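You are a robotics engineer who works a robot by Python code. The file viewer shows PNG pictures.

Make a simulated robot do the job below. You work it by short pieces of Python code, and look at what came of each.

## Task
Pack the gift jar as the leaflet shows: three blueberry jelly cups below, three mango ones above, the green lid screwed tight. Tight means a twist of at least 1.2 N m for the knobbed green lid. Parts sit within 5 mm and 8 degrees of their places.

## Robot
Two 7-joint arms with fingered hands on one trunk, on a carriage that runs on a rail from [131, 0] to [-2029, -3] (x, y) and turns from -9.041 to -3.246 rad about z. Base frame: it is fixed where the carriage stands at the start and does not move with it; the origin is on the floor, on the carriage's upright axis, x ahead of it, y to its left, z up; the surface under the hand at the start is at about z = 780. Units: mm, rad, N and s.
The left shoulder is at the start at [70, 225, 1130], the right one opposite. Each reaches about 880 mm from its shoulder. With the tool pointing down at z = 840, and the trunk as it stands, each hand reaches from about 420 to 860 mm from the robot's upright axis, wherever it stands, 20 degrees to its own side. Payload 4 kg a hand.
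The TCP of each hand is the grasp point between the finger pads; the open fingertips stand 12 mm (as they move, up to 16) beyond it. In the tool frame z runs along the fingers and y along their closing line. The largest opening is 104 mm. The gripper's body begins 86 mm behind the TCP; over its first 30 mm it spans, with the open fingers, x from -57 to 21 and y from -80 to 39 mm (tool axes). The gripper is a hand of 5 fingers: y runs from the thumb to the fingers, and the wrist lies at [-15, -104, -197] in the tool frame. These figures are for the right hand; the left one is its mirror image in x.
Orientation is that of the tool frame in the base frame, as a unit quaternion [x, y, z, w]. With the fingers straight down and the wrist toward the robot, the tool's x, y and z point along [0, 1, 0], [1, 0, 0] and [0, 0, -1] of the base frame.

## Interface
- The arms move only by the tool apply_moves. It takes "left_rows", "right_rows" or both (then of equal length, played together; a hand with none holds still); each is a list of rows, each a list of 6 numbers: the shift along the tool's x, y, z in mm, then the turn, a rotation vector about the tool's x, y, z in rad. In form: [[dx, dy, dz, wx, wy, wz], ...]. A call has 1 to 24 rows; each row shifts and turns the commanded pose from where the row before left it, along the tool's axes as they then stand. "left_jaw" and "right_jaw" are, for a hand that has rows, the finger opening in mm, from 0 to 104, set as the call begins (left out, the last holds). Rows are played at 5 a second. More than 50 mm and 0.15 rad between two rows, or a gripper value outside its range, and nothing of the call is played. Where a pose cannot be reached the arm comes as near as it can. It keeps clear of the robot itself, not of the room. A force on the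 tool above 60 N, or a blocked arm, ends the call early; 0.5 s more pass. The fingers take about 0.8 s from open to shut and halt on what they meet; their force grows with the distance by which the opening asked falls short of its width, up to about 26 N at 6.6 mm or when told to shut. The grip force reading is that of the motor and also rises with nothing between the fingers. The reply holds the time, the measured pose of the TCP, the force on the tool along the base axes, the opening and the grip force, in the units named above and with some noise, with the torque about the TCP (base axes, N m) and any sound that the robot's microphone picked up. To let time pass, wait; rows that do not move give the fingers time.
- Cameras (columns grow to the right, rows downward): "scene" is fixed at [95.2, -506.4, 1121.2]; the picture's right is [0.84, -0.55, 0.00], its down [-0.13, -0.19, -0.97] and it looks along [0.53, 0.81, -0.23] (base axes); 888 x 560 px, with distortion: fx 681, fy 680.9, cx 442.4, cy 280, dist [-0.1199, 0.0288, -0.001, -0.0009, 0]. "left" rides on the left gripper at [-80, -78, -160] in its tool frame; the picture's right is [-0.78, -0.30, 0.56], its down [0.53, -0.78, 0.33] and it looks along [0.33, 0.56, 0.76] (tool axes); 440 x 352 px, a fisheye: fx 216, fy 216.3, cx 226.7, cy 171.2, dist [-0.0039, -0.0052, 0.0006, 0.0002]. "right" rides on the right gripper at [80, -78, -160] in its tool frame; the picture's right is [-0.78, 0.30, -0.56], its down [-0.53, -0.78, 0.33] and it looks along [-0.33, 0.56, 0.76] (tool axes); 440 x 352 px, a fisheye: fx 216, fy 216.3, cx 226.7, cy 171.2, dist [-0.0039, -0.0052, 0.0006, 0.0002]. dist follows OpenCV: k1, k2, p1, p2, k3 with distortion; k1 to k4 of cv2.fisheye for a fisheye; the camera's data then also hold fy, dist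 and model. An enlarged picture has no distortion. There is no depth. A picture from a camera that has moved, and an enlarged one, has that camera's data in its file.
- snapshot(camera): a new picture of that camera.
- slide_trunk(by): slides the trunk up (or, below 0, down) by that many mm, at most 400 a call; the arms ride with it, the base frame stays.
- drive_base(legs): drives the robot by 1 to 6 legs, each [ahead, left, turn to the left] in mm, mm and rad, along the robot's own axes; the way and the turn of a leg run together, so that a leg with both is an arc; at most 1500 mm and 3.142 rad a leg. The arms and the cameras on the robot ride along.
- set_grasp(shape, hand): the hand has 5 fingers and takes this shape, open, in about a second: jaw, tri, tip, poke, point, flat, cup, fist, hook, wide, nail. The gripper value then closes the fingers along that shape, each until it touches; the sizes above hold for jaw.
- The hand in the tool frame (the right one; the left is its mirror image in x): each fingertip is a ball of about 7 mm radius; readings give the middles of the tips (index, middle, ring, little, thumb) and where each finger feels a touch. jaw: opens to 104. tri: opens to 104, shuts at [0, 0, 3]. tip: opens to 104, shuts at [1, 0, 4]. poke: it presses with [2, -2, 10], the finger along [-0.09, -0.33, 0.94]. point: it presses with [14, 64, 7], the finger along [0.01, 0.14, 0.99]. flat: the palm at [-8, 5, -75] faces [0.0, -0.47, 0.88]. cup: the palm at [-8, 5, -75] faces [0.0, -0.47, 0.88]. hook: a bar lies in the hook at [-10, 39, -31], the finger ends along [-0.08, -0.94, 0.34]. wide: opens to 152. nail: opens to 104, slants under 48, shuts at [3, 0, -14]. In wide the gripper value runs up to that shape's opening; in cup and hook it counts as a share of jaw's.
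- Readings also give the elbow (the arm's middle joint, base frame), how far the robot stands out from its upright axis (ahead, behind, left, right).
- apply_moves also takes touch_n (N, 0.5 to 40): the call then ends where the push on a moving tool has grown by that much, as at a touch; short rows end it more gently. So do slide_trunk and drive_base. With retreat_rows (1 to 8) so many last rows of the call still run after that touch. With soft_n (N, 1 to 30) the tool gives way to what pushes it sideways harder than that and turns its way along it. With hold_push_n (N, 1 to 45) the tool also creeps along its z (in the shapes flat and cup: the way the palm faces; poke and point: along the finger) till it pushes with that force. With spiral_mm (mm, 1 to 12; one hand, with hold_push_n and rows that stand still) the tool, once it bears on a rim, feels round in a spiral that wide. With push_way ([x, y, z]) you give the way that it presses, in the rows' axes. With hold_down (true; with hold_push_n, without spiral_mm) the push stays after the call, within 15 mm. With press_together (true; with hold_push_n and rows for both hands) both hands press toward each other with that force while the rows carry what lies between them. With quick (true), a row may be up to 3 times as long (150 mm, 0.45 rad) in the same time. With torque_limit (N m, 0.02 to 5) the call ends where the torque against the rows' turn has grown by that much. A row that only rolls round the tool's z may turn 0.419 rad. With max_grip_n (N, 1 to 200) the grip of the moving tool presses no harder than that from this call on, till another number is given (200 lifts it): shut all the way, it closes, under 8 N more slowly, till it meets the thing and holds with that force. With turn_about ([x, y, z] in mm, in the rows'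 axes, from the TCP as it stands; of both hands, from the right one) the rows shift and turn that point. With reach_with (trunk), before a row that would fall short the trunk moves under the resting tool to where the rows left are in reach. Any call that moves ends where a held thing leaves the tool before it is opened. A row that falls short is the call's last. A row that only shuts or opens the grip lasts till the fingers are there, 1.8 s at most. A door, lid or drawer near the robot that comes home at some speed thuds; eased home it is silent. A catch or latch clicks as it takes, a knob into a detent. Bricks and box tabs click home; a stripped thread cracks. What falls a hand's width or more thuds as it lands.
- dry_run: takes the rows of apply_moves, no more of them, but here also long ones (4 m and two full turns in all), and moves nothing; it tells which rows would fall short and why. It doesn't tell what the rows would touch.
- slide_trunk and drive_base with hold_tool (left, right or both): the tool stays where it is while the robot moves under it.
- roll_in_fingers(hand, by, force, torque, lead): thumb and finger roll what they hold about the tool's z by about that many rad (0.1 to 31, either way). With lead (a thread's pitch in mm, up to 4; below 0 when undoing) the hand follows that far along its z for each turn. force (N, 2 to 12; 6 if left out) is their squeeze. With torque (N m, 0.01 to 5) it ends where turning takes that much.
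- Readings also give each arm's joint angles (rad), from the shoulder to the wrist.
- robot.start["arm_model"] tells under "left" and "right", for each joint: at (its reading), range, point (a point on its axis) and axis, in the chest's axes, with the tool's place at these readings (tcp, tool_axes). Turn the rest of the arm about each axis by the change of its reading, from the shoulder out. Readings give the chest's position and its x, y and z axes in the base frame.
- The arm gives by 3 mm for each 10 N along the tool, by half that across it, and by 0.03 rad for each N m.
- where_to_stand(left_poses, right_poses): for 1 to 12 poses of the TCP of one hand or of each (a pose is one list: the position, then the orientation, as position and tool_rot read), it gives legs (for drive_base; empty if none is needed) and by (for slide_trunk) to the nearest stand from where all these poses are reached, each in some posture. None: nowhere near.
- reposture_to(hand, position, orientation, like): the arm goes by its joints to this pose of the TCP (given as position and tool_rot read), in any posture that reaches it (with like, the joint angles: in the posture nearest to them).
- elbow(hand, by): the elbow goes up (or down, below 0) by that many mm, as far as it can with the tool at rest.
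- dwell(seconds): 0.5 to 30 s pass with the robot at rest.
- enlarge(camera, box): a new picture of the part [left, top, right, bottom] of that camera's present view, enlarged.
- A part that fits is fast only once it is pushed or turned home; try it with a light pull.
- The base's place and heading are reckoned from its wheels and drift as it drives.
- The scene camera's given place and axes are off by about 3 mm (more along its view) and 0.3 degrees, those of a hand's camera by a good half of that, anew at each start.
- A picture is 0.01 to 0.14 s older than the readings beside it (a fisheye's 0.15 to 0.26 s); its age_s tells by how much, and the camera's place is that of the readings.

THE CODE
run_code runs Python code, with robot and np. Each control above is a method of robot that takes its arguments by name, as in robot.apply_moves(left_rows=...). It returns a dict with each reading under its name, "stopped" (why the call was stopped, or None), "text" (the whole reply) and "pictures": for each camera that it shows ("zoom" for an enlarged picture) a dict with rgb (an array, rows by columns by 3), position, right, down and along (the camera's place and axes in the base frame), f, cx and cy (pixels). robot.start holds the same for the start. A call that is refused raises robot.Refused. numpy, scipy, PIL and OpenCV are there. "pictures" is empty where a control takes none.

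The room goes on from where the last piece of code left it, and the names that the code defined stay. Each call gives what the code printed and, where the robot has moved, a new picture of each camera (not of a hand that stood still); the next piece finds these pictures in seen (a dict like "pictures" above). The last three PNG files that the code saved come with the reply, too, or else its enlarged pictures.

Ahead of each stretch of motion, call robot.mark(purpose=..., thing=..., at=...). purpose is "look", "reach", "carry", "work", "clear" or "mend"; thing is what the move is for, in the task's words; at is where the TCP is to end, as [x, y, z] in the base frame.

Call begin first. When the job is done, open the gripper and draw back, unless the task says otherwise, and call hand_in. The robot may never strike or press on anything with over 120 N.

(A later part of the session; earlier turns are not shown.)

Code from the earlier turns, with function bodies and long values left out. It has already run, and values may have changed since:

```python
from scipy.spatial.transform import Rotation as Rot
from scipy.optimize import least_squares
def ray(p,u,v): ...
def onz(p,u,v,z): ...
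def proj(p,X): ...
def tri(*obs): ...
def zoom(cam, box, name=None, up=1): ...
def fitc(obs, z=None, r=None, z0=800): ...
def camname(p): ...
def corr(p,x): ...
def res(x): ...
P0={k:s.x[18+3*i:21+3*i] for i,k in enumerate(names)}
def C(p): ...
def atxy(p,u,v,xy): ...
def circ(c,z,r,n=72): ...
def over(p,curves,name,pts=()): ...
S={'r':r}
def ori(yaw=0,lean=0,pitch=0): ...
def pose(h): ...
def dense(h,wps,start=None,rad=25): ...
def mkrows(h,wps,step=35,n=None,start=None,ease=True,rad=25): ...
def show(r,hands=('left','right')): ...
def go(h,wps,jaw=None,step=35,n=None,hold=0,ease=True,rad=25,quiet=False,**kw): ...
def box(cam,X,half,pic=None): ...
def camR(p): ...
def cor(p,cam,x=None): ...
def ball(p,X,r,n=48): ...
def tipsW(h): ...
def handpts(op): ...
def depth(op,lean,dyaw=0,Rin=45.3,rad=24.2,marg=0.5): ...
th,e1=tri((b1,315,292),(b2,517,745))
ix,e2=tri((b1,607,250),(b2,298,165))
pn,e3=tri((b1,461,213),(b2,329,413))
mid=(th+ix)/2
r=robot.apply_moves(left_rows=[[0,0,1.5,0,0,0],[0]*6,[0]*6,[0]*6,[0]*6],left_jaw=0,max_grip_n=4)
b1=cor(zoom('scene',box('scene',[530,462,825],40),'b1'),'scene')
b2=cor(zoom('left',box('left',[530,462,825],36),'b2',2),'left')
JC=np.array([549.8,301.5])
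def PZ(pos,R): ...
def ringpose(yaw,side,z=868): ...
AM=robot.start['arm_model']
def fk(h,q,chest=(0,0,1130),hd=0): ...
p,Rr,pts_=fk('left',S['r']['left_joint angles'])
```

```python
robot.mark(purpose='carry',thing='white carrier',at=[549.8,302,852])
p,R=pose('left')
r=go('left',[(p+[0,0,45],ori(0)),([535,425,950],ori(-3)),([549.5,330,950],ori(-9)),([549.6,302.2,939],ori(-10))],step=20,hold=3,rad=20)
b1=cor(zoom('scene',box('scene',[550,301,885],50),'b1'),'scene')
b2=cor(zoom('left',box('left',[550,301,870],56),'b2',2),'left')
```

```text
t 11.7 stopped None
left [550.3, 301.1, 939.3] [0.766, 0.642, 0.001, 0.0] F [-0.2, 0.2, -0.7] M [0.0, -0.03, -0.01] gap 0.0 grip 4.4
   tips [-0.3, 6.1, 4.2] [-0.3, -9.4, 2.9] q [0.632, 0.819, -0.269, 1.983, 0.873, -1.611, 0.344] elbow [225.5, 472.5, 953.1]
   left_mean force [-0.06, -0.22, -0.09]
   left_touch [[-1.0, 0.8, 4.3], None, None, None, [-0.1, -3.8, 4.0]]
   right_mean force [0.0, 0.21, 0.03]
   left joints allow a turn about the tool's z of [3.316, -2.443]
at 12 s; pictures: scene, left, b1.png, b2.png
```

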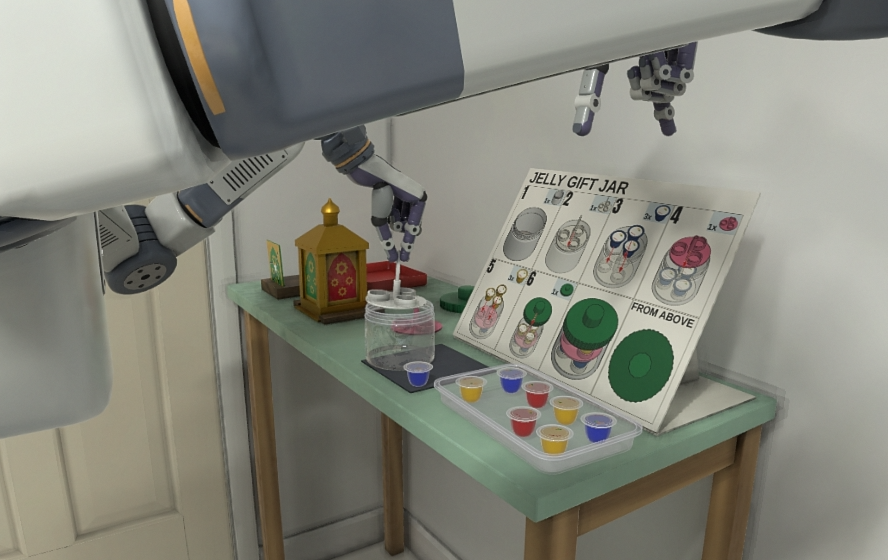

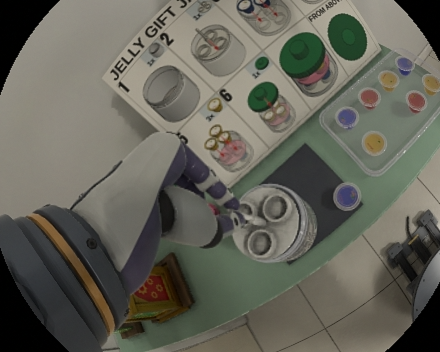

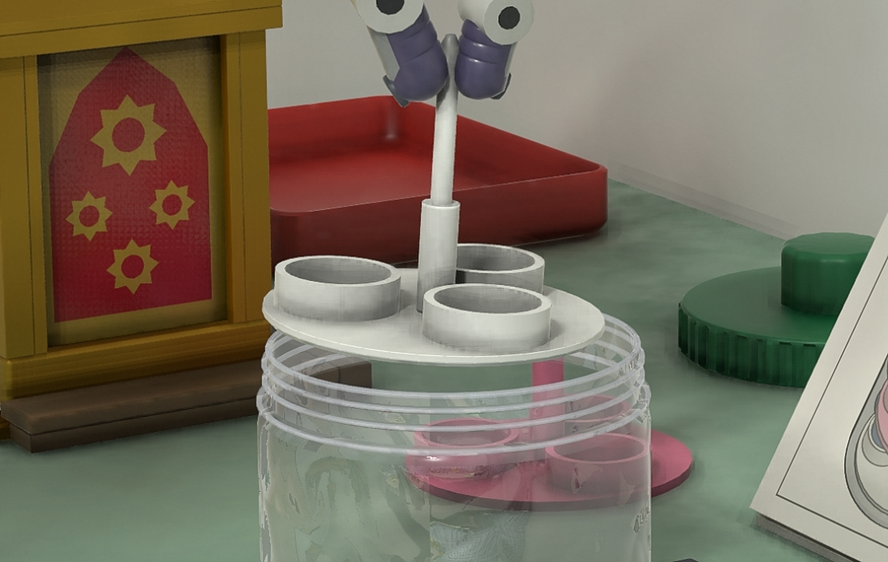

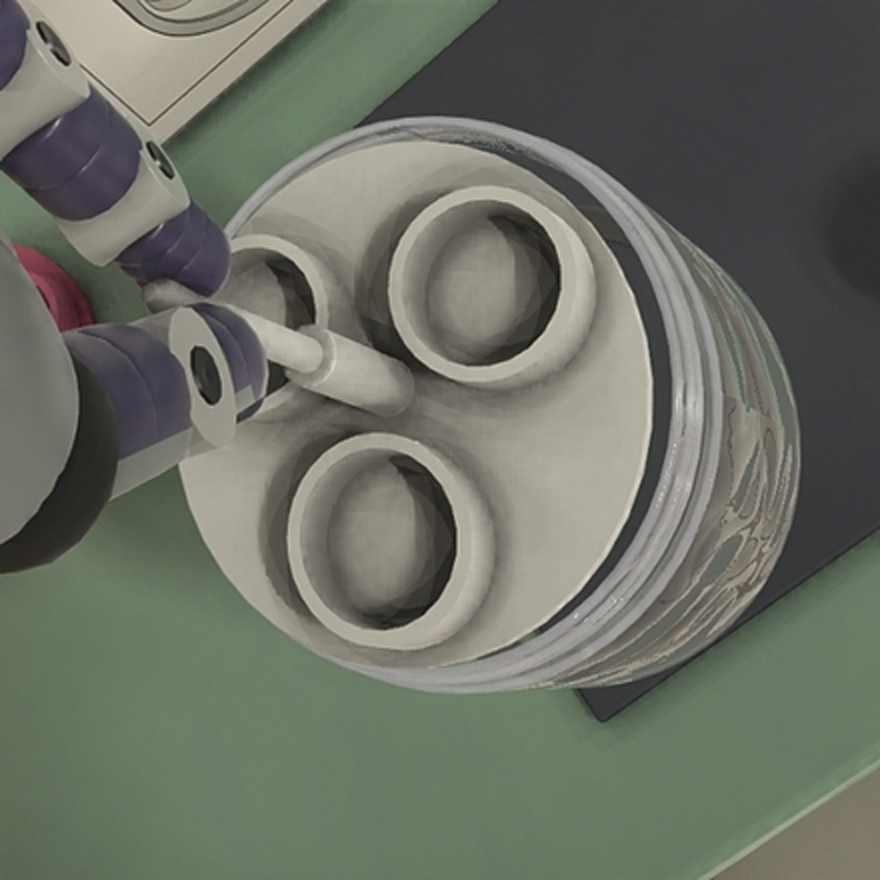

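```python
def fitc3(obs,r,c0):
    def res(x):
        n=np.array([x[3],x[4],1.]);n/=np.linalg.norm(n);out=[]
        for p,pts in obs:
            for u,v in pts:
                o,d=ray(p,u,v);X=o+d*((x[:3]-o)@n)/(d@n); w=X-x[:3]; L=np.linalg.norm(w)
                t=np.cross(n,w/L); g=np.cross(d,t); g/=np.linalg.norm(g)
                out.append((L-r)*abs(g@w/L))
        return out
    s=least_squares(res,list(c0)+[0,0]); return s.x[:3],np.degrees(s.x[3:]),round(float(np.sqrt(np.mean(s.fun**2))),2)
pt,e=tri((b1,451,35),(b2,150,295)); sh,e2=tri((b1,441,203),(b2,303,356)); print(pt,sh,e,e2,np.degrees((pt-sh)[:2]/(pt-sh)[2]))
print(fitc3([(b2,[(420,140),(648,380),(410,666),(590,220),(590,570),(290,190),(250,615),(182,470)]),(b1,[(263,301),(605,322),(440,356),(330,343),(540,350),(560,293)])],42.9,[547,302,873]))
print('jar',fitc3([(b2,[(430,117),(620,200),(290,170),(693,400),(640,570)]),(b1,[(266,350),(642,350),(455,398),(340,390),(570,388)])],48,[550,301,863]))
print('jar L',fitc([(b2,[(430,117),(620,200),(290,170),(693,400),(640,570)])],z=863.3))
print(tipsW('left'))
over(b2,[circ(JC,863.3,48),circ(JC,863.3,45.5)],'o1')
over(b1,[circ(JC,863.3,48)],'o2')
```

```text
[551.22 300.93 942.63] [549.24 301.74 900.28] [0.07, 0.07] [0.9, 0.9] [ 2.68 -1.09]
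(array([547.69, 301.11, 872.26]), array([ 3.12, -0.01]), 1.04)
jar (array([551.02, 300.47, 862.22]), array([0.54, 1.29]), 0.33)
jar L (array([550.89, 299.48, 863.3 ,  47.25]), 0.12)
[array([556.26, 299.74, 935.11]), array([541.  , 302.45, 936.39])]
at 12 s; pictures: o1.png, o2.png
```

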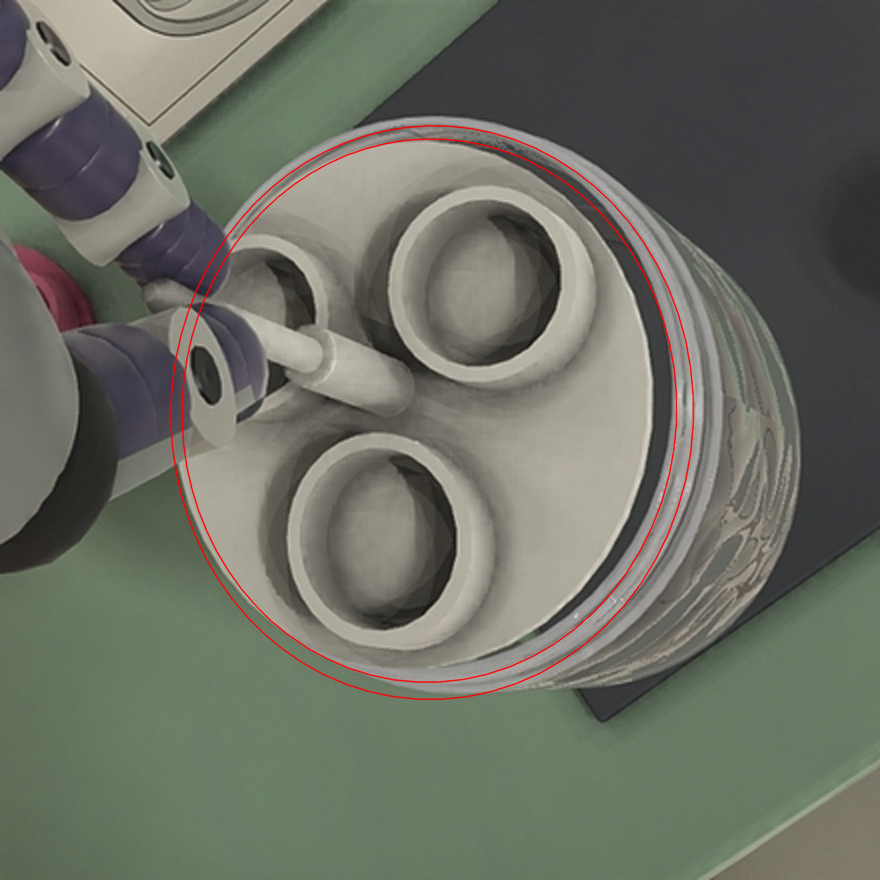

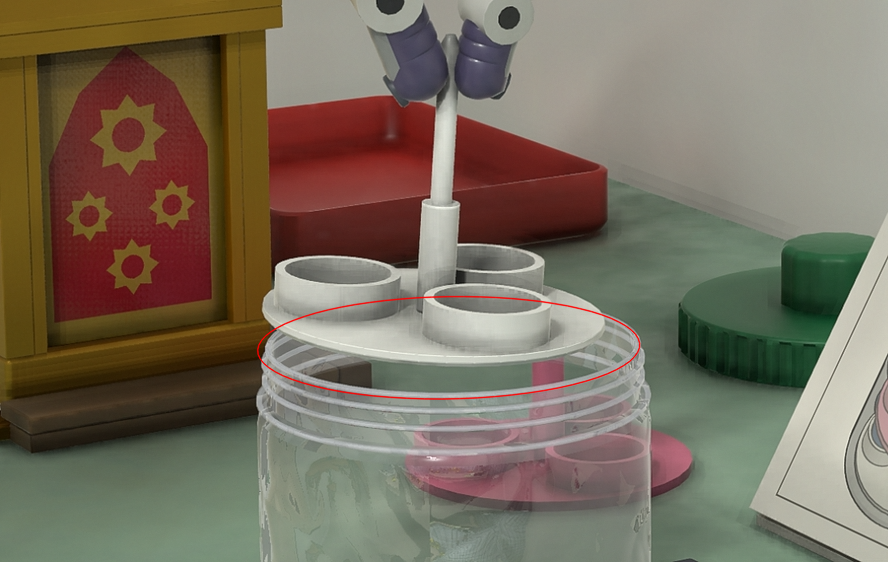

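```python
p,R=pose('left')
Rn=Rot.from_rotvec(np.radians([-0.5,-3,0]))*R
r=go('left',[(p+[-0.2,-0.1,-2],Rn),(p+[-0.2,-0.1,-22],Rn)],n=7,hold=1,rad=2,touch_n=2.5)
b1=cor(zoom('scene',box('scene',[550,301,865],50),'b1'),'scene')
b2=cor(zoom('left',box('left',[550,301,855],58),'b2',2),'left')
```

```text
t 13.5 stopped None
left [550.3, 303.3, 917.5] [0.767, 0.642, 0.016, 0.02] F [0.6, -0.4, -0.3] M [-0.04, 0.0, -0.01] gap 0.0 grip 3.6
   tips [-0.3, 6.1, 4.2] [-0.3, -9.4, 2.9] q [0.525, 0.831, -0.239, 2.014, 0.834, -1.506, 0.34] elbow [204.9, 472.9, 939.7]
   left_touch [[0.1, 0.8, 3.8], None, None, None, [0.1, -3.8, 3.6]]
   left joints allow a turn about the tool's z of [3.316, -0.873]
at 14 s; pictures: scene, left, b1.png, b2.png
```

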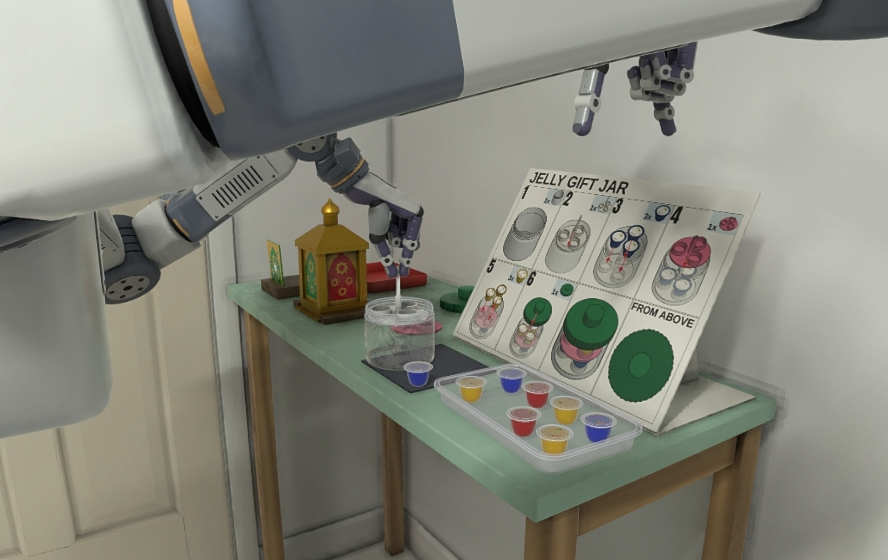

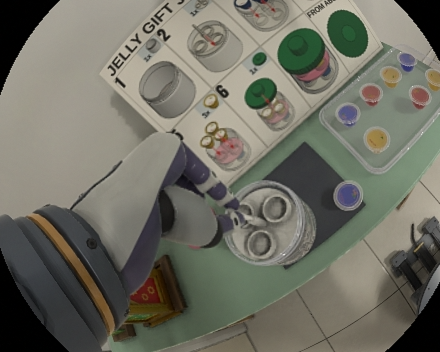

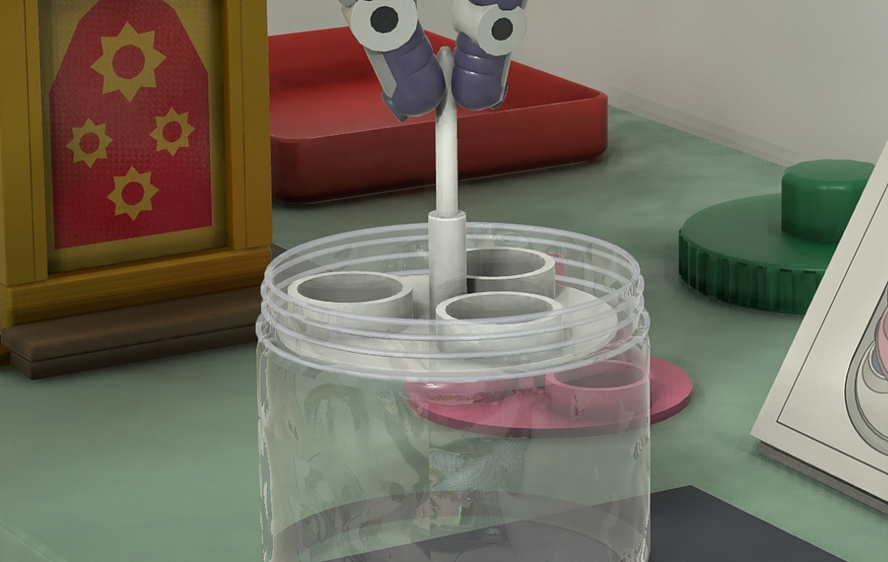

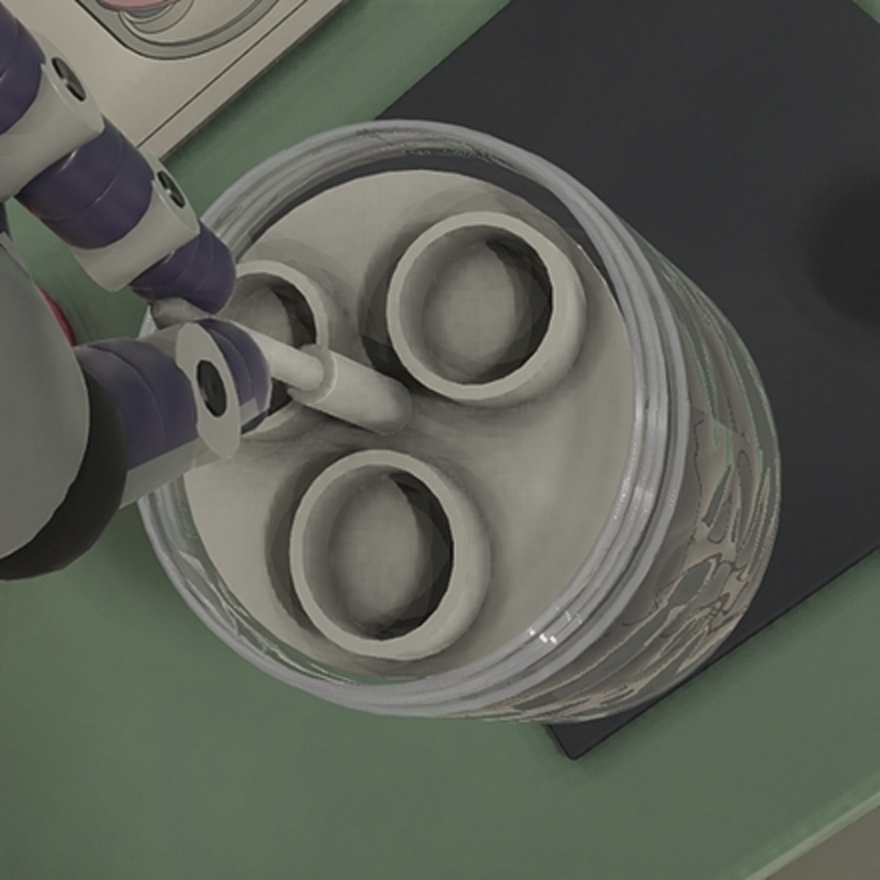

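```python
p,R=pose('left')
rows=mkrows('left',[(p+[0.5,-1.8,-12],R),([p[0]+0.5,p[1]-1.8,858],R)],n=12,ease=False,rad=4)+mkrows('left',[([0,0,-9],R)],n=5,ease=False,start=(np.zeros(3),R))
r=robot.apply_moves(left_rows=rows,touch_n=2); S['r']=r; show(r,('left',))
b1=cor(zoom('scene',box('scene',[550,301,830],50),'b1'),'scene')
b2=cor(zoom('left',box('left',[550,301,835],75),'b2',2),'left')
```

```text
t 17.1 stopped stopped in row 16 (left hand): the force on the tool changed by as much as was asked; the commanded pose now lies on the row's line, as far along as the tool got
left [549.7, 300.0, 855.9] [0.766, 0.642, 0.016, 0.02] F [0.3, -0.2, 1.6] M [0.03, 0.0, 0.02] gap 0.0 grip 3.5
   tips [-0.3, 6.1, 4.2] [-0.3, -9.4, 2.9] q [0.391, 0.812, -0.26, 1.984, 0.749, -1.36, 0.323] elbow [177.6, 467.0, 917.2]
   left_touch [[0.5, 0.4, 4.3], None, None, None, [0.4, -3.8, 3.7]]
   left joints allow a turn about the tool's z of [3.491, -1.047]
   stopped in row 16 (left hand) the force on the tool changed by as much as was asked; the commanded pose now lies on the row's line, as far along as the tool got
at 17 s; pictures: scene, left, b1.png, b2.png
```

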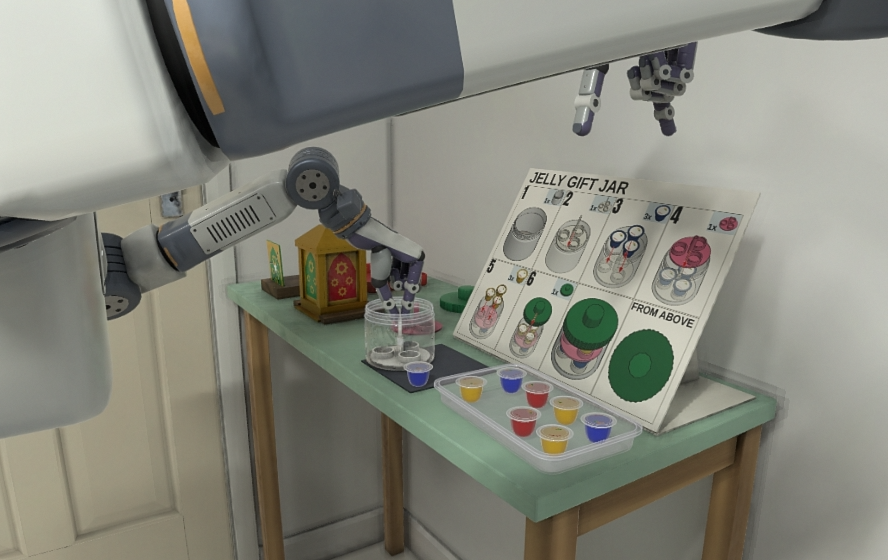

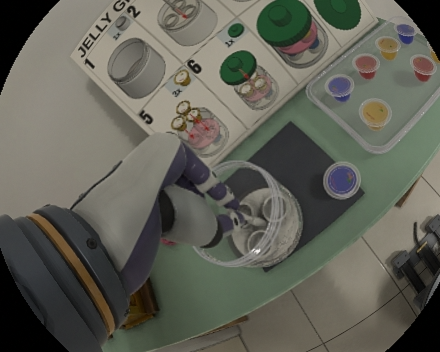

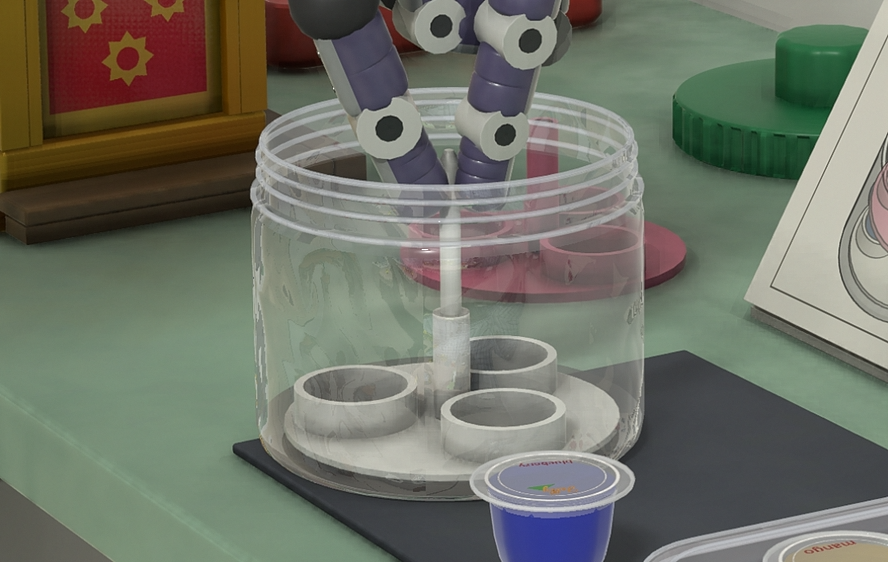

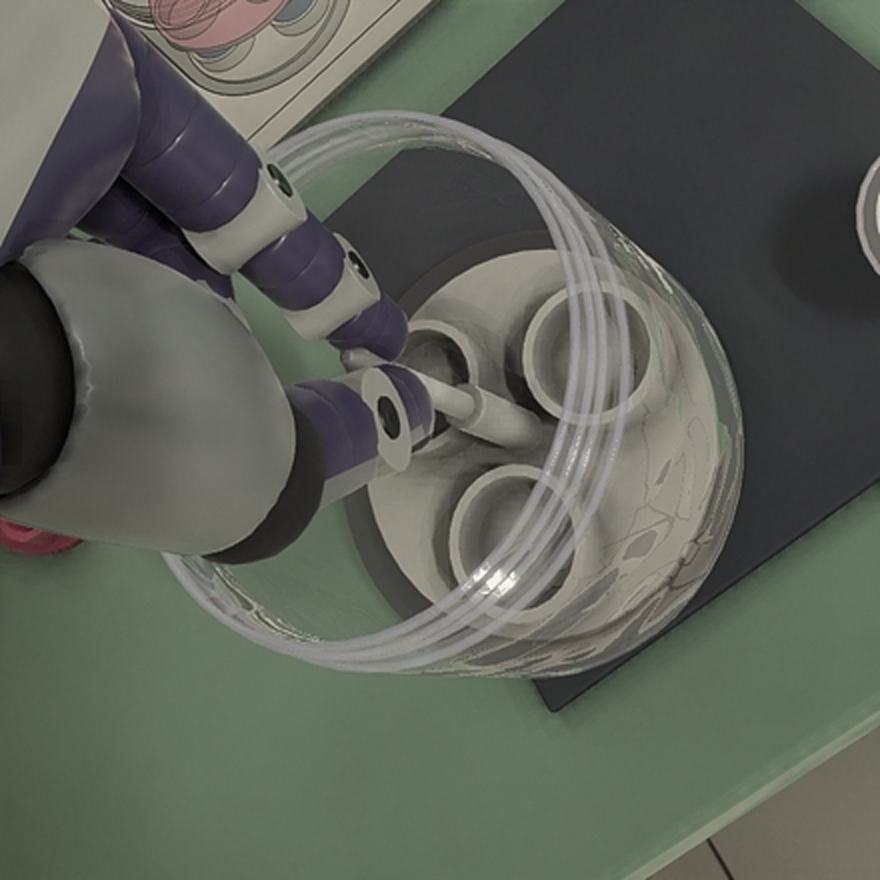

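```python
print('pin',tri((b1,450,150),(b2,346,359)),'sh',tri((b1,451,313),(b2,464,409)))
print('A',fitc([(b2,[(590,281),(523,352),(590,424),(660,352)]),(b1,[(441,412),(566,410),(503,389),(503,433)])]))
print('B',fitc([(b2,[(515,464),(450,540),(515,612),(583,540)]),(b1,[(294,387),(417,386),(355,366),(355,408)])]))
print('disc',fitc3([(b2,[(530,249),(410,310),(368,500),(420,590),(722,440),(670,300)]),(b1,[(284,428),(620,412),(440,474),(340,462),(590,381)])],42.9,[550,301,790]))
print('jar',fitc([(b2,[(390,110),(500,135),(290,142),(170,570),(260,645),(350,655),(590,370),(540,530)]),(b1,[(260,142),(636,142),(447,87),(447,191),(330,102),(560,102)])],z0=863))
```

```text
pin (array([550.31, 300.27, 859.7 ]), [0.6, 0.6]) sh (array([550.  , 300.19, 816.68]), [0.5, 0.5])
A (array([551.18, 275.38, 797.78,  15.82]), 0.3)
B (array([529.04, 311.48, 797.76,  15.51]), 0.59)
disc (array([549.52, 298.86, 790.72]), array([-0.53, -1.44]), 0.4)
jar (array([549.27, 300.66, 863.21,  47.65]), 1.19)
at 17 s; pictures: none, as the robot has not moved
```

```python
p,R=pose('left')
robot.mark(purpose='clear',thing='white carrier',at=[625,315,960])
rows=[[0.]*6]+mkrows('left',[(p+[0,0,55],R),([625,315,960],ori(-12))],step=28)
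r=robot.apply_moves(left_rows=rows,left_jaw=28); S['r']=r; show(r,('left',))
Rp=[PZ([551,276,868],ori(3)),PZ([528,312,868],ori(63)),PZ([571,314,868],ori(123)),PZ([597,-43,812],ori(30)),PZ([537,-40,812],ori(30)),PZ([608,118,812],ori(60))]
Lp=[PZ([808,498,810],ori(20)),PZ([657,432,820],ori(0)),PZ([550,301,900],ori(-60)),PZ([550,301,900],ori(40))]
print(robot.where_to_stand(right_poses=Rp)['text']);print(robot.where_to_stand(left_poses=Lp)['text'])
try: print(robot.where_to_stand(right_poses=Rp[:4],left_poses=Lp)['text'])
except Exception as e: print(e)
b1=cor(zoom('scene',box('scene',[550,301,830],50),'b1'),'scene')
b2=cor(zoom('left',box('left',[550,301,825],52),'b2',2),'left')
```

```text
t 20.0 stopped None
left [624.4, 314.9, 959.1] [0.777, 0.629, 0.001, -0.001] F [1.1, -0.3, 0.0] M [0.04, 0.0, -0.01] gap 28.5 grip 0.1
   tips [0.3, 21.9, 4.2] [0.0, -21.5, 2.9] q [0.855, 0.721, -0.363, 1.667, 0.866, -1.576, 0.168] elbow [277.2, 442.4, 975.5]
   left joints allow a turn about the tool's z of [1.92, -2.967]
legs: [[73.7, 0.1, 0.0], [0.0, 0.0, 0.524]]
by: 0.0
legs: [[131.0, 0.2, 0.0]]
by: -100.0
legs: [[131.0, 0.2, 0.0], [0.0, 0.0, 0.262]]
by: -100.0
at 20 s; pictures: scene, left, b1.png, b2.png
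```

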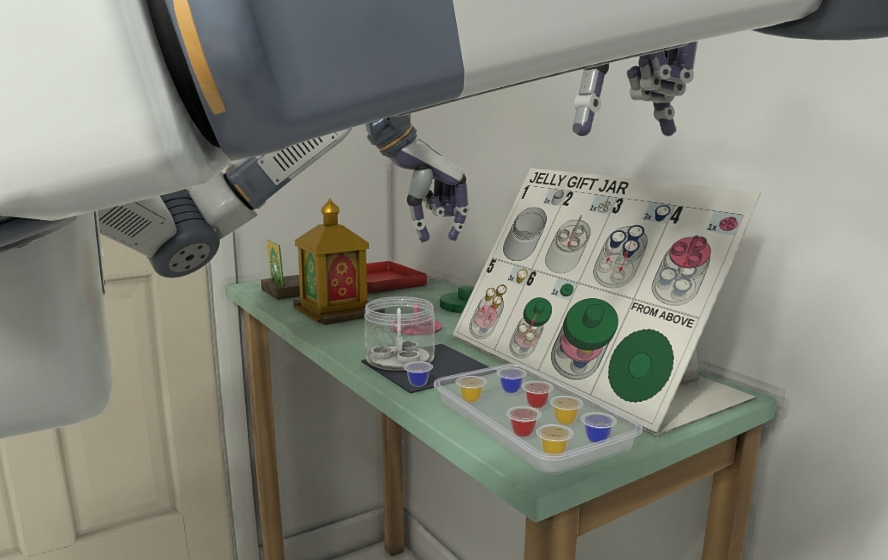

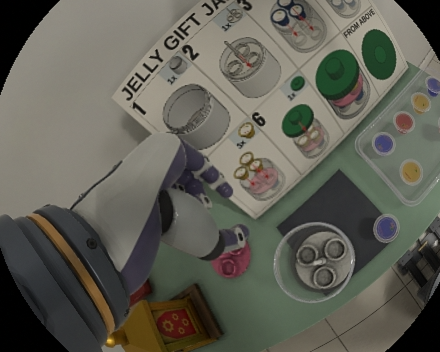

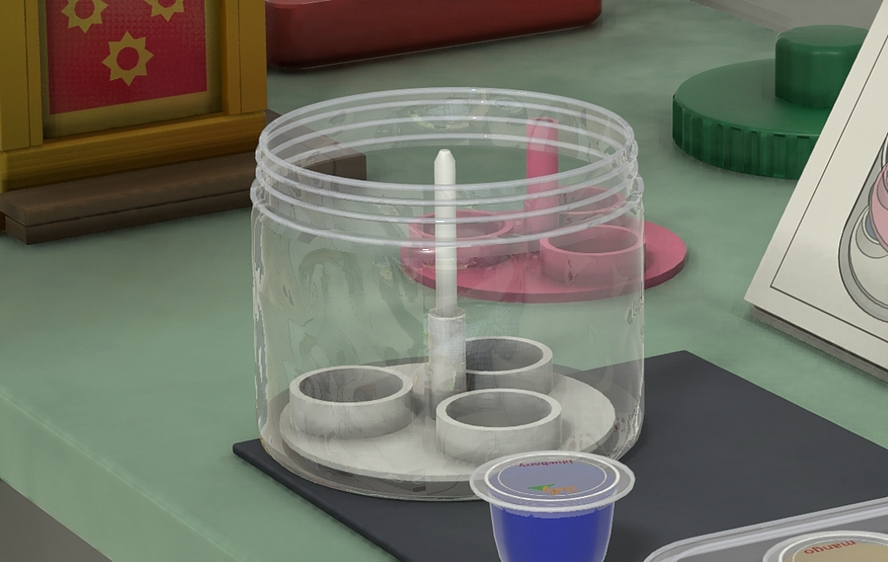

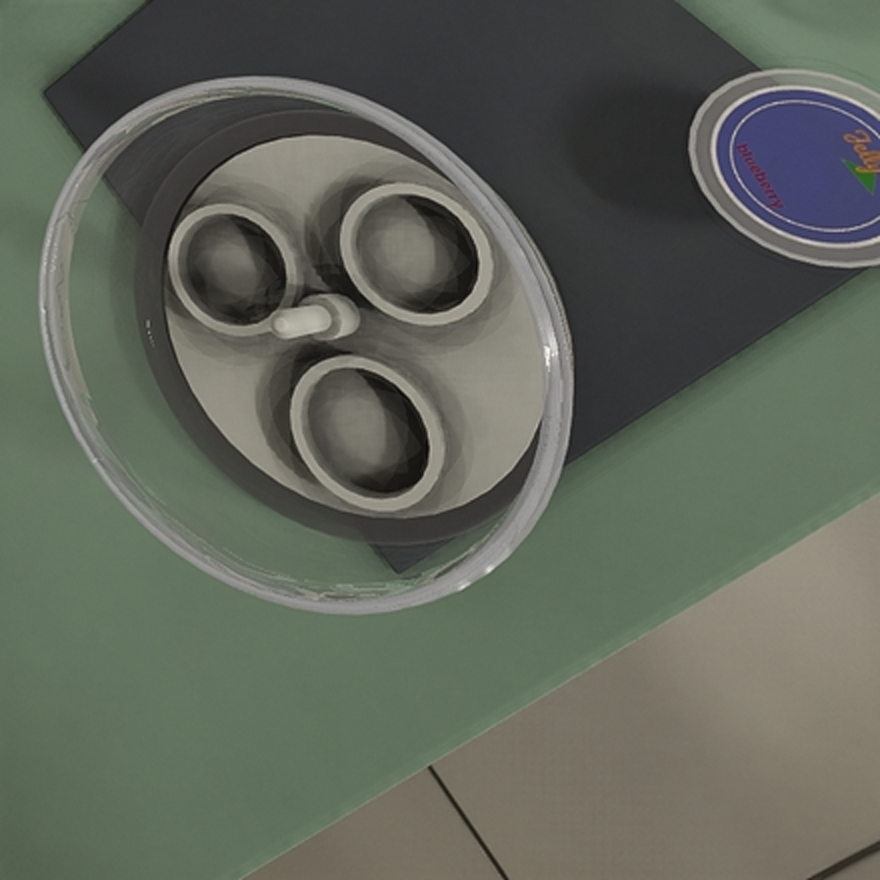

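```python
from scipy.ndimage import map_coordinates, gaussian_filter
def edges(p,c,z,r,pol=0,w=1.2,n=72,chan=None,minstr=4,sig=1.2):
    g=p['rgb'].astype(float); g=g.mean(2) if chan is None else g@np.array(chan,float)
    g=gaussian_filter(g,sig); out=[]
    for a in np.linspace(0,2*np.pi,n,endpoint=False):
        dr=np.array([np.cos(a),np.sin(a),0]); X=np.array([c[0],c[1],z])+r*dr
        u0=proj(p,X)[0]; t=proj(p,X+np.array([-dr[1],dr[0],0])*.1)[0]-u0; t/=np.linalg.norm(t); nn=np.array([t[1],-t[0]])
        if nn@(proj(p,X+dr)[0]-u0)<0: nn=-nn
        sc=p['f']/((X-p['position'])@p['along']); s=np.arange(-w*sc,w*sc,.25)
        U=u0+np.outer(s,nn)
        if U.min()<1 or U[:,0].max()>g.shape[1]-2 or U[:,1].max()>g.shape[0]-2: continue
        pr=np.gradient(map_coordinates(g,[U[:,1],U[:,0]],order=1),.25)
        pr=np.abs(pr) if pol==0 else pr*pol
        k=np.argmax(pr)
        if 0<k<len(s)-1 and pr[k]*sig*2.5>minstr: out.append(tuple(U[k]))
    return out
def rfit(obs,c,z,r,fz=True,fr=True):
    def res(x):
        zz=x[2] if fz else z; rr=x[3] if fr else r; out=[]
        for p,pts in obs:
            for u,v in pts:
                o,d=ray(p,u,v); X=o+d*(zz-o[2])/d[2]; w=X-[x[0],x[1],zz]; L=np.linalg.norm(w); t=np.array([-w[1],w[0],0])/L
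                g=np.cross(d,t); g/=np.linalg.norm(g); out.append((L-rr)*abs(g@w/L))
        return out+[1e-4*(x[2]-z),1e-4*(x[3]-r)]
    s=least_squares(res,[c[0],c[1],z,r],loss='cauchy',f_scale=.15); return s.x, round(float(np.median(np.abs(s.fun))),2), len(s.fun)
def auto(pics,c,z,r,pol=-1,fz=True,fr=True,w=1.5,**k):
    x=np.array([c[0],c[1],z,r],float)
    for ww in(w,w*.6,min(w*.5,.7)):
        x,e,n=rfit([(p,edges(p,x,x[2],x[3],pol,ww,**k)) for p in pics],x,x[2],x[3],fz,fr)
    return x,e,n
rings=[]
for u,v,us,vs in[(416,254,498,412),(367,433,351,387),(233,270,494,357)]:
    X,e=tri((b2,u,v),(b1,us,vs)); x,e2,n=auto([b2],X,797.8,15.75,fz=False); x2,e3,n=auto([b1,b2],x,797.8,15.75,w=1); rings.append(x2); print(X,e,x,e2,x2,e3)
rings=np.array(rings); print(rings.mean(0), np.degrees(np.arctan2(*(rings-rings.mean(0))[:,1::-1].T)), np.linalg.norm((rings-rings.mean(0))[:,:2],axis=1))
print('pin',tri((b1,444,150),(b2,285,325)))
jr=auto([b1,b2],[550.3,300.8],863,47.5,w=1.5);print('jar',jr)
print('jar in',auto([b2],[550.3,300.8],863,45.5,pol=1,fz=False))
over(b2,[circ(x,x[2],x[3]) for x in rings]+[circ(jr[0],jr[0][2],jr[0][3]),circ(jr[0],jr[0][2],45)],'o1',[P0['m1'],P0['m3']])
over(b1,[circ(x,x[2],x[3]) for x in rings]+[circ(jr[0],jr[0][2],jr[0][3])],'o2')
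```

```text
[551.17 276.88 796.99] [0.55, 0.55] [552.25 276.77 797.8   15.98] 0.07 [552.25 276.8  797.56  15.99] 0.1
[528.68 313.29 797.15] [0.33, 0.33] [529.71 313.49 797.8   15.93] 0.03 [529.7  313.53 797.61  15.95] 0.06
[571.92 314.84 796.8 ] [0.28, 0.28] [572.79 314.75 797.8   15.9 ] 0.06 [572.86 314.86 797.24  15.92] 0.08
[551.6  301.73 797.47  15.95] [-88.51 151.68  31.71] [24.94 24.88 24.98]
pin (array([550.57, 301.41, 859.65]), [0.63, 0.63])
jar (array([550.58, 300.65, 863.55,  47.88]), 0.18, 101)
jar in (array([550.42, 300.48, 863.  ,  45.36]), 0.18, 56)
at 20 s; pictures: o1.png, o2.png
```

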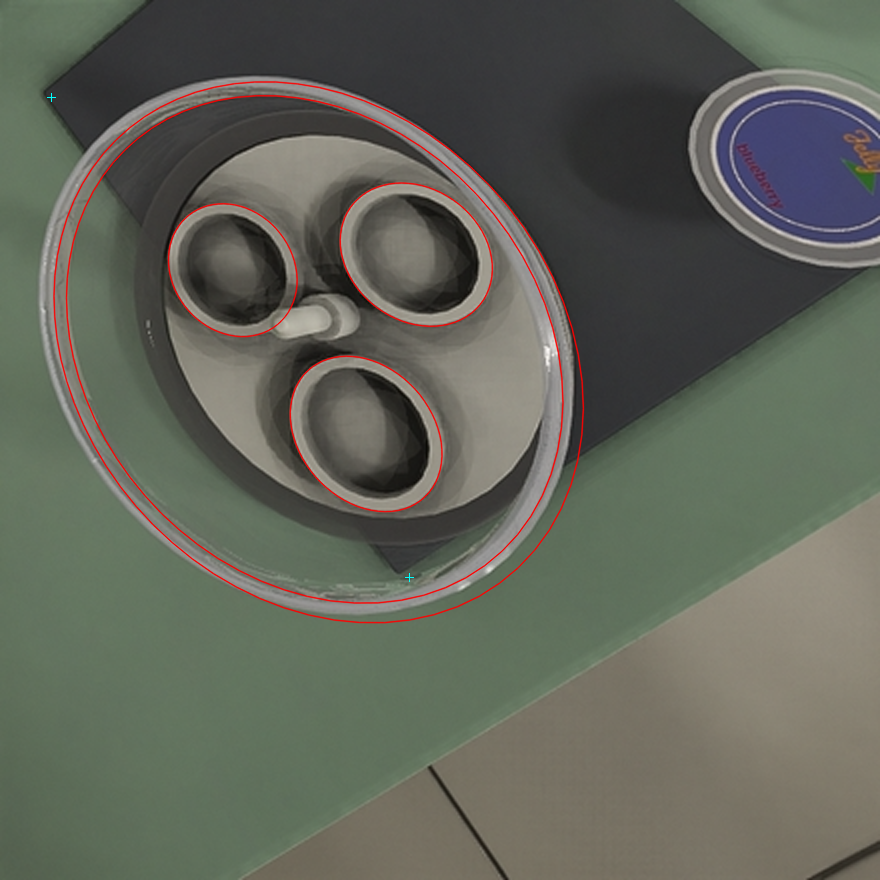

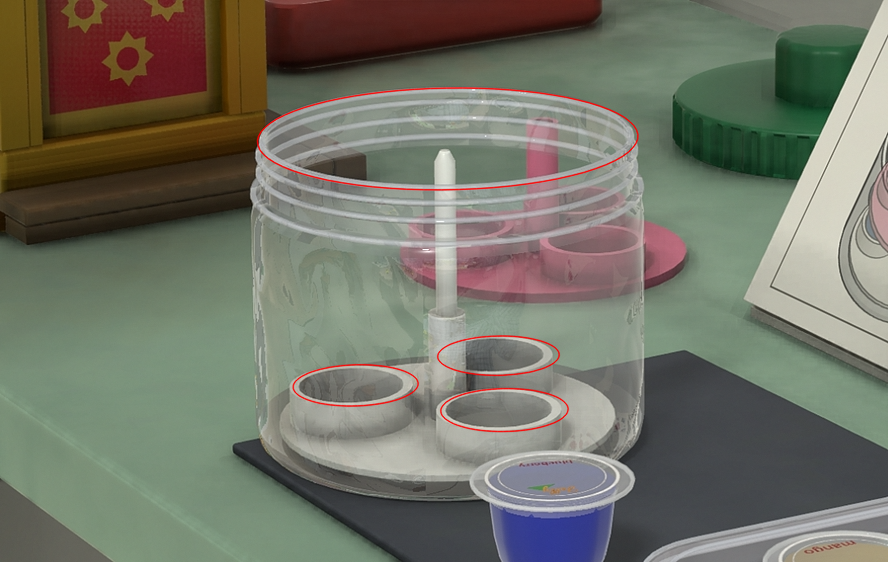

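```python
robot.mark(purpose='reach',thing='blueberry jelly cup',at=[709,70,1120])
h=0.24
r=robot.drive_base(legs=[[0,0,h],[124*np.cos(h),-124*np.sin(h),0]]); S['r']=r; show(r)
print(r['robot x, y, heading'],r['chest position'],r['chest axes'],r['stands out'])
```

```text
t 22.7 stopped None
left [656.3, 454.5, 960.0] [0.697, 0.717, 0.001, -0.001] F [-0.4, -0.3, 0.7] M [0.0, -0.01, -0.01] gap 28.4 grip 0.0
   tips [0.3, 21.9, 4.2] [0.0, -21.5, 2.9] q [0.853, 0.721, -0.363, 1.667, 0.862, -1.574, 0.168] elbow [291.0, 497.0, 973.1]
right [706.9, 67.7, 1117.7] [0.618, 0.786, 0.0, 0.0] F [0.2, -0.3, -0.8] M [0.0, -0.05, 0.0] gap 103.6 grip 0.0
   tips [0.8, 58.3, 2.1] [0.3, -59.8, 1.4] q [1.817, 0.492, -1.337, 1.684, -1.915, 1.646, -2.004] elbow [569.7, -271.9, 1213.6]
[125.0, 0.9, 0.239] [122.8, 0.5, 1130.7] [[0.9717, 0.2363, 0.0008], [-0.2363, 0.9717, 0.0], [-0.0008, -0.0002, 1.0]] [670.0, 2336.0, 680.0, 439.0]
at 23 s; pictures: scene, right, left
```

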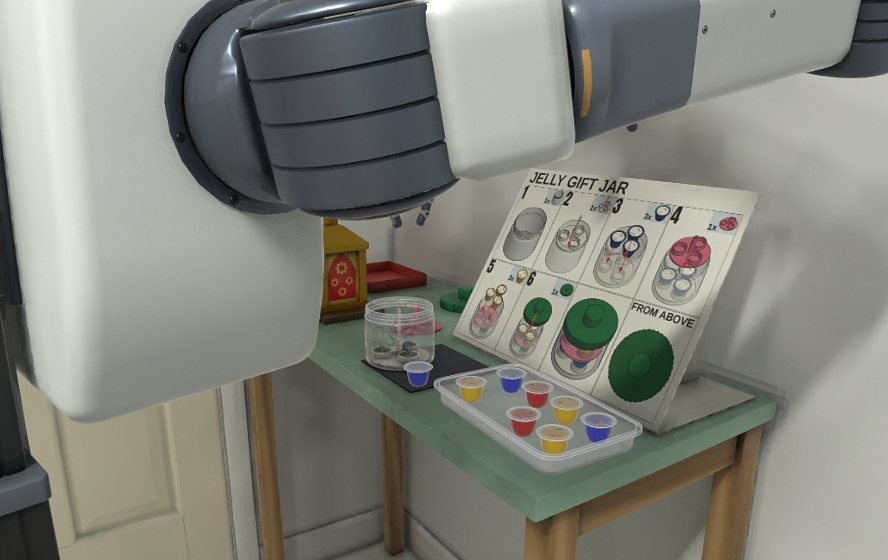

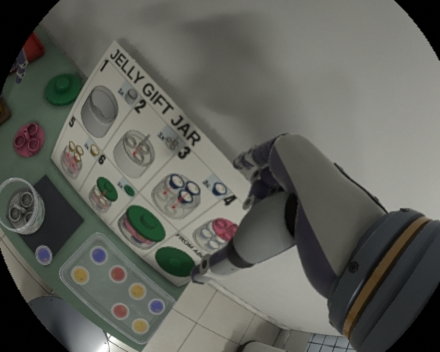

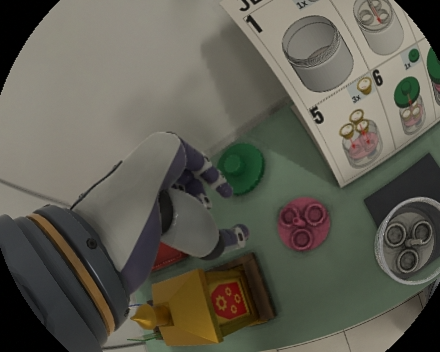

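```python
wp=[([521.5,203,835],ori(3))]
wp=[([540,190,900],ori(4))]+wp
rows=mkrows('right',wp,step=38)
print(robot.dry_run(right_rows=rows)['text'])
robot.mark(purpose='reach',thing='blueberry jelly cup',at=[521.5,203,814])
r=go('right',wp,jaw=56,step=38,hold=2)
b1=cor(zoom('scene',box('scene',[521,203,820],36),'b1'),'scene')
b2=cor(zoom('right',box('right',[521,203,820],46),'b2',2),'right')
```

```text
every row is in reach
right fingertips at the last pose, as now bent (base frame): [[580.0, 208.0, 833.0], [518.0, 195.0, 882.0], [516.0, 179.0, 890.0], [516.0, 168.0, 896.0], [462.0, 201.0, 833.0]]
t 25.6 stopped None
right [523.1, 203.6, 833.7] [0.687, 0.727, -0.001, 0.001] F [-0.9, -1.1, 0.2] M [-0.02, 0.04, 0.0] gap 55.1 grip 0.1
   tips [-0.4, 34.8, 4.2] [-0.2, -36.2, 3.1] q [1.47, -0.026, -1.787, 1.833, -2.29, 1.712, -1.066] elbow [565.2, -96.3, 1089.7]
   left_mean force [-0.09, -0.07, -0.47]
   right_mean force [0.12, 0.12, 0.29]
   right joints allow a turn about the tool's z of [4.538, -1.571]
at 26 s; pictures: scene, right, b1.png, b2.png
```

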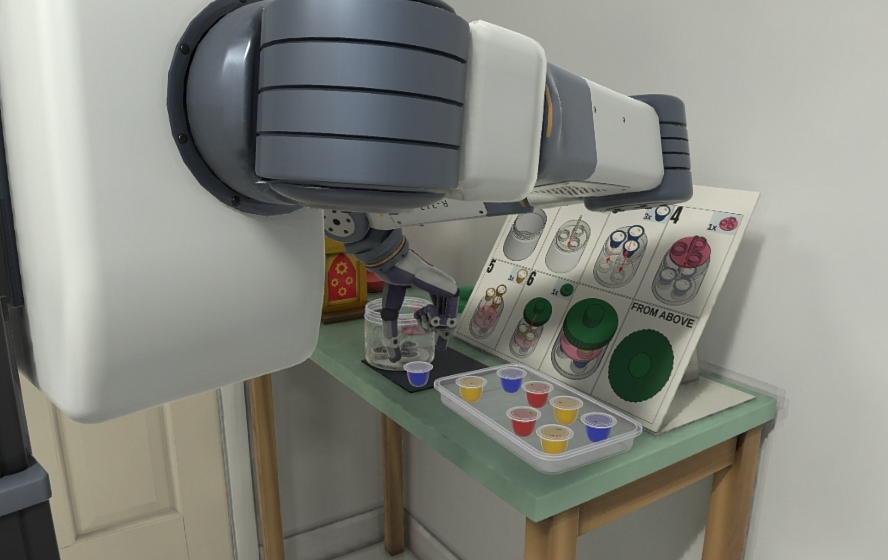

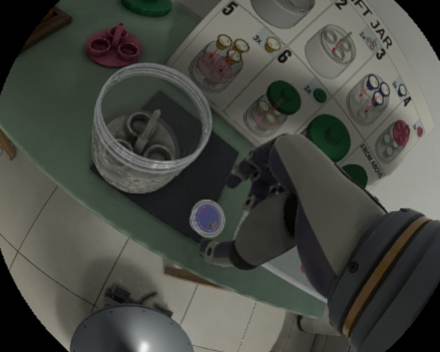

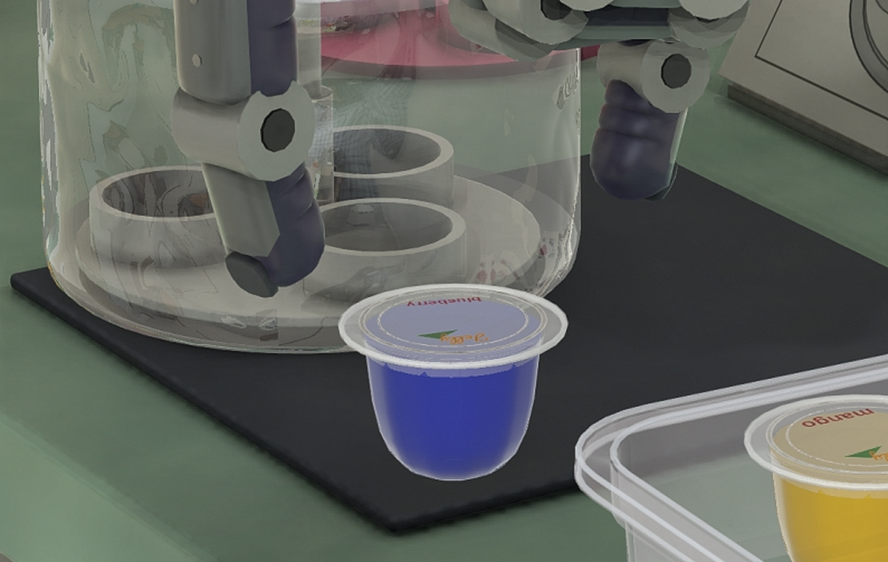

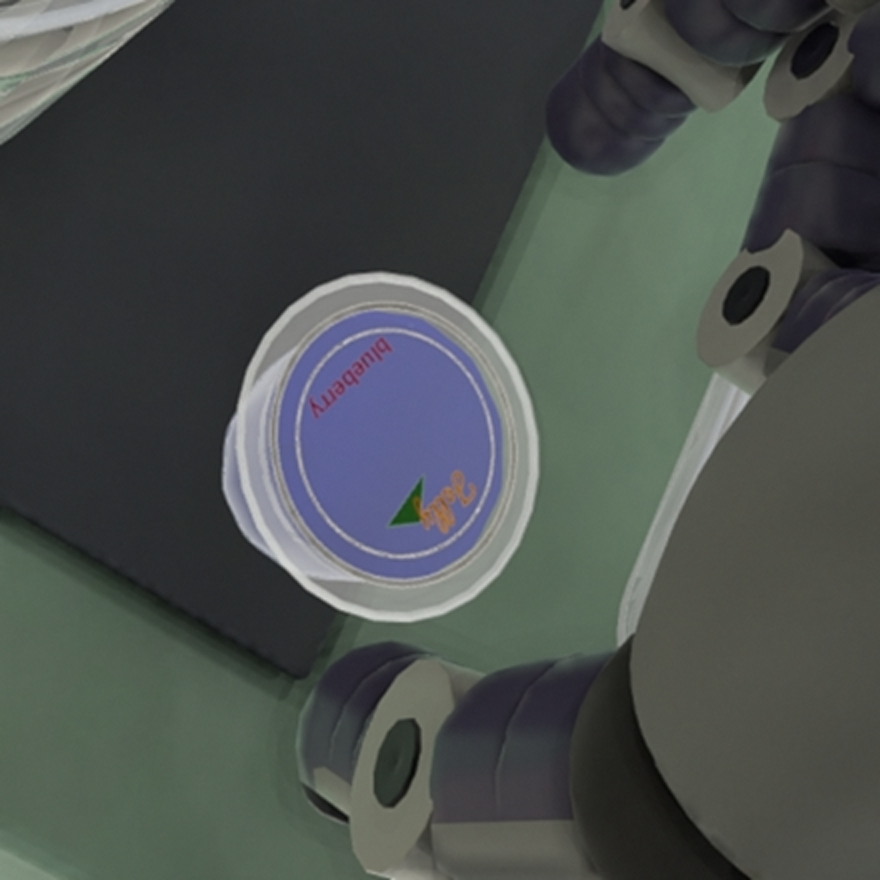

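```python
th,e1=tri((b1,286,250),(b2,375,718)); ix,e2=tri((b1,628,163),(b2,607,115)); mid=(th+ix)/2
p,R=pose('right'); print(th,ix,e1,e2,'mid',mid,'mid-tcp (tool)',R.inv().apply(mid-p))
X,e=tri((b1,453,324),(b2,388,446)); print(X,e)
print(auto([b2],X,X[2],19.4,fz=False)); print(auto([b1],X,X[2],19.4,fz=False))
print('m2',tri((b1,393,527),(b2,303,677)),P0['m2'])
def camtcp(pic,R,h):
    off=np.array([80,-78,-160]) if h=='right' else np.array([-80,-78,-160])
    return pic['position']-R.apply(off)
print(camtcp(b2,R,'right'),p)
over(b1,[ball(b1,th,7),ball(b1,ix,6.6),circ(X,X[2],19.5)],'o1')
over(b2,[ball(b2,th,7),ball(b2,ix,6.6),circ(X,X[2],19.5)],'o2')
```

```text
[488.9  202.78 827.42] [558.25 205.83 828.89] [1.09, 1.09] [0.13, 0.13] mid [523.58 204.31 828.15] mid-tcp (tool) [0.69 0.52 5.55]
[521.1  204.31 807.29] [1.43, 1.43]
(array([520.46, 204.57, 807.29,  19.15]), 0.03, 72)
(array([522.94, 205.2 , 807.29,  19.6 ]), 0.11, 74)
m2 (array([502.03, 191.37, 780.36]), [0.89, 0.89]) [502.74 190.03 781.09]
[522.71 205.77 833.41] [523.1 203.6 833.7]
at 26 s; pictures: o1.png, o2.png
```

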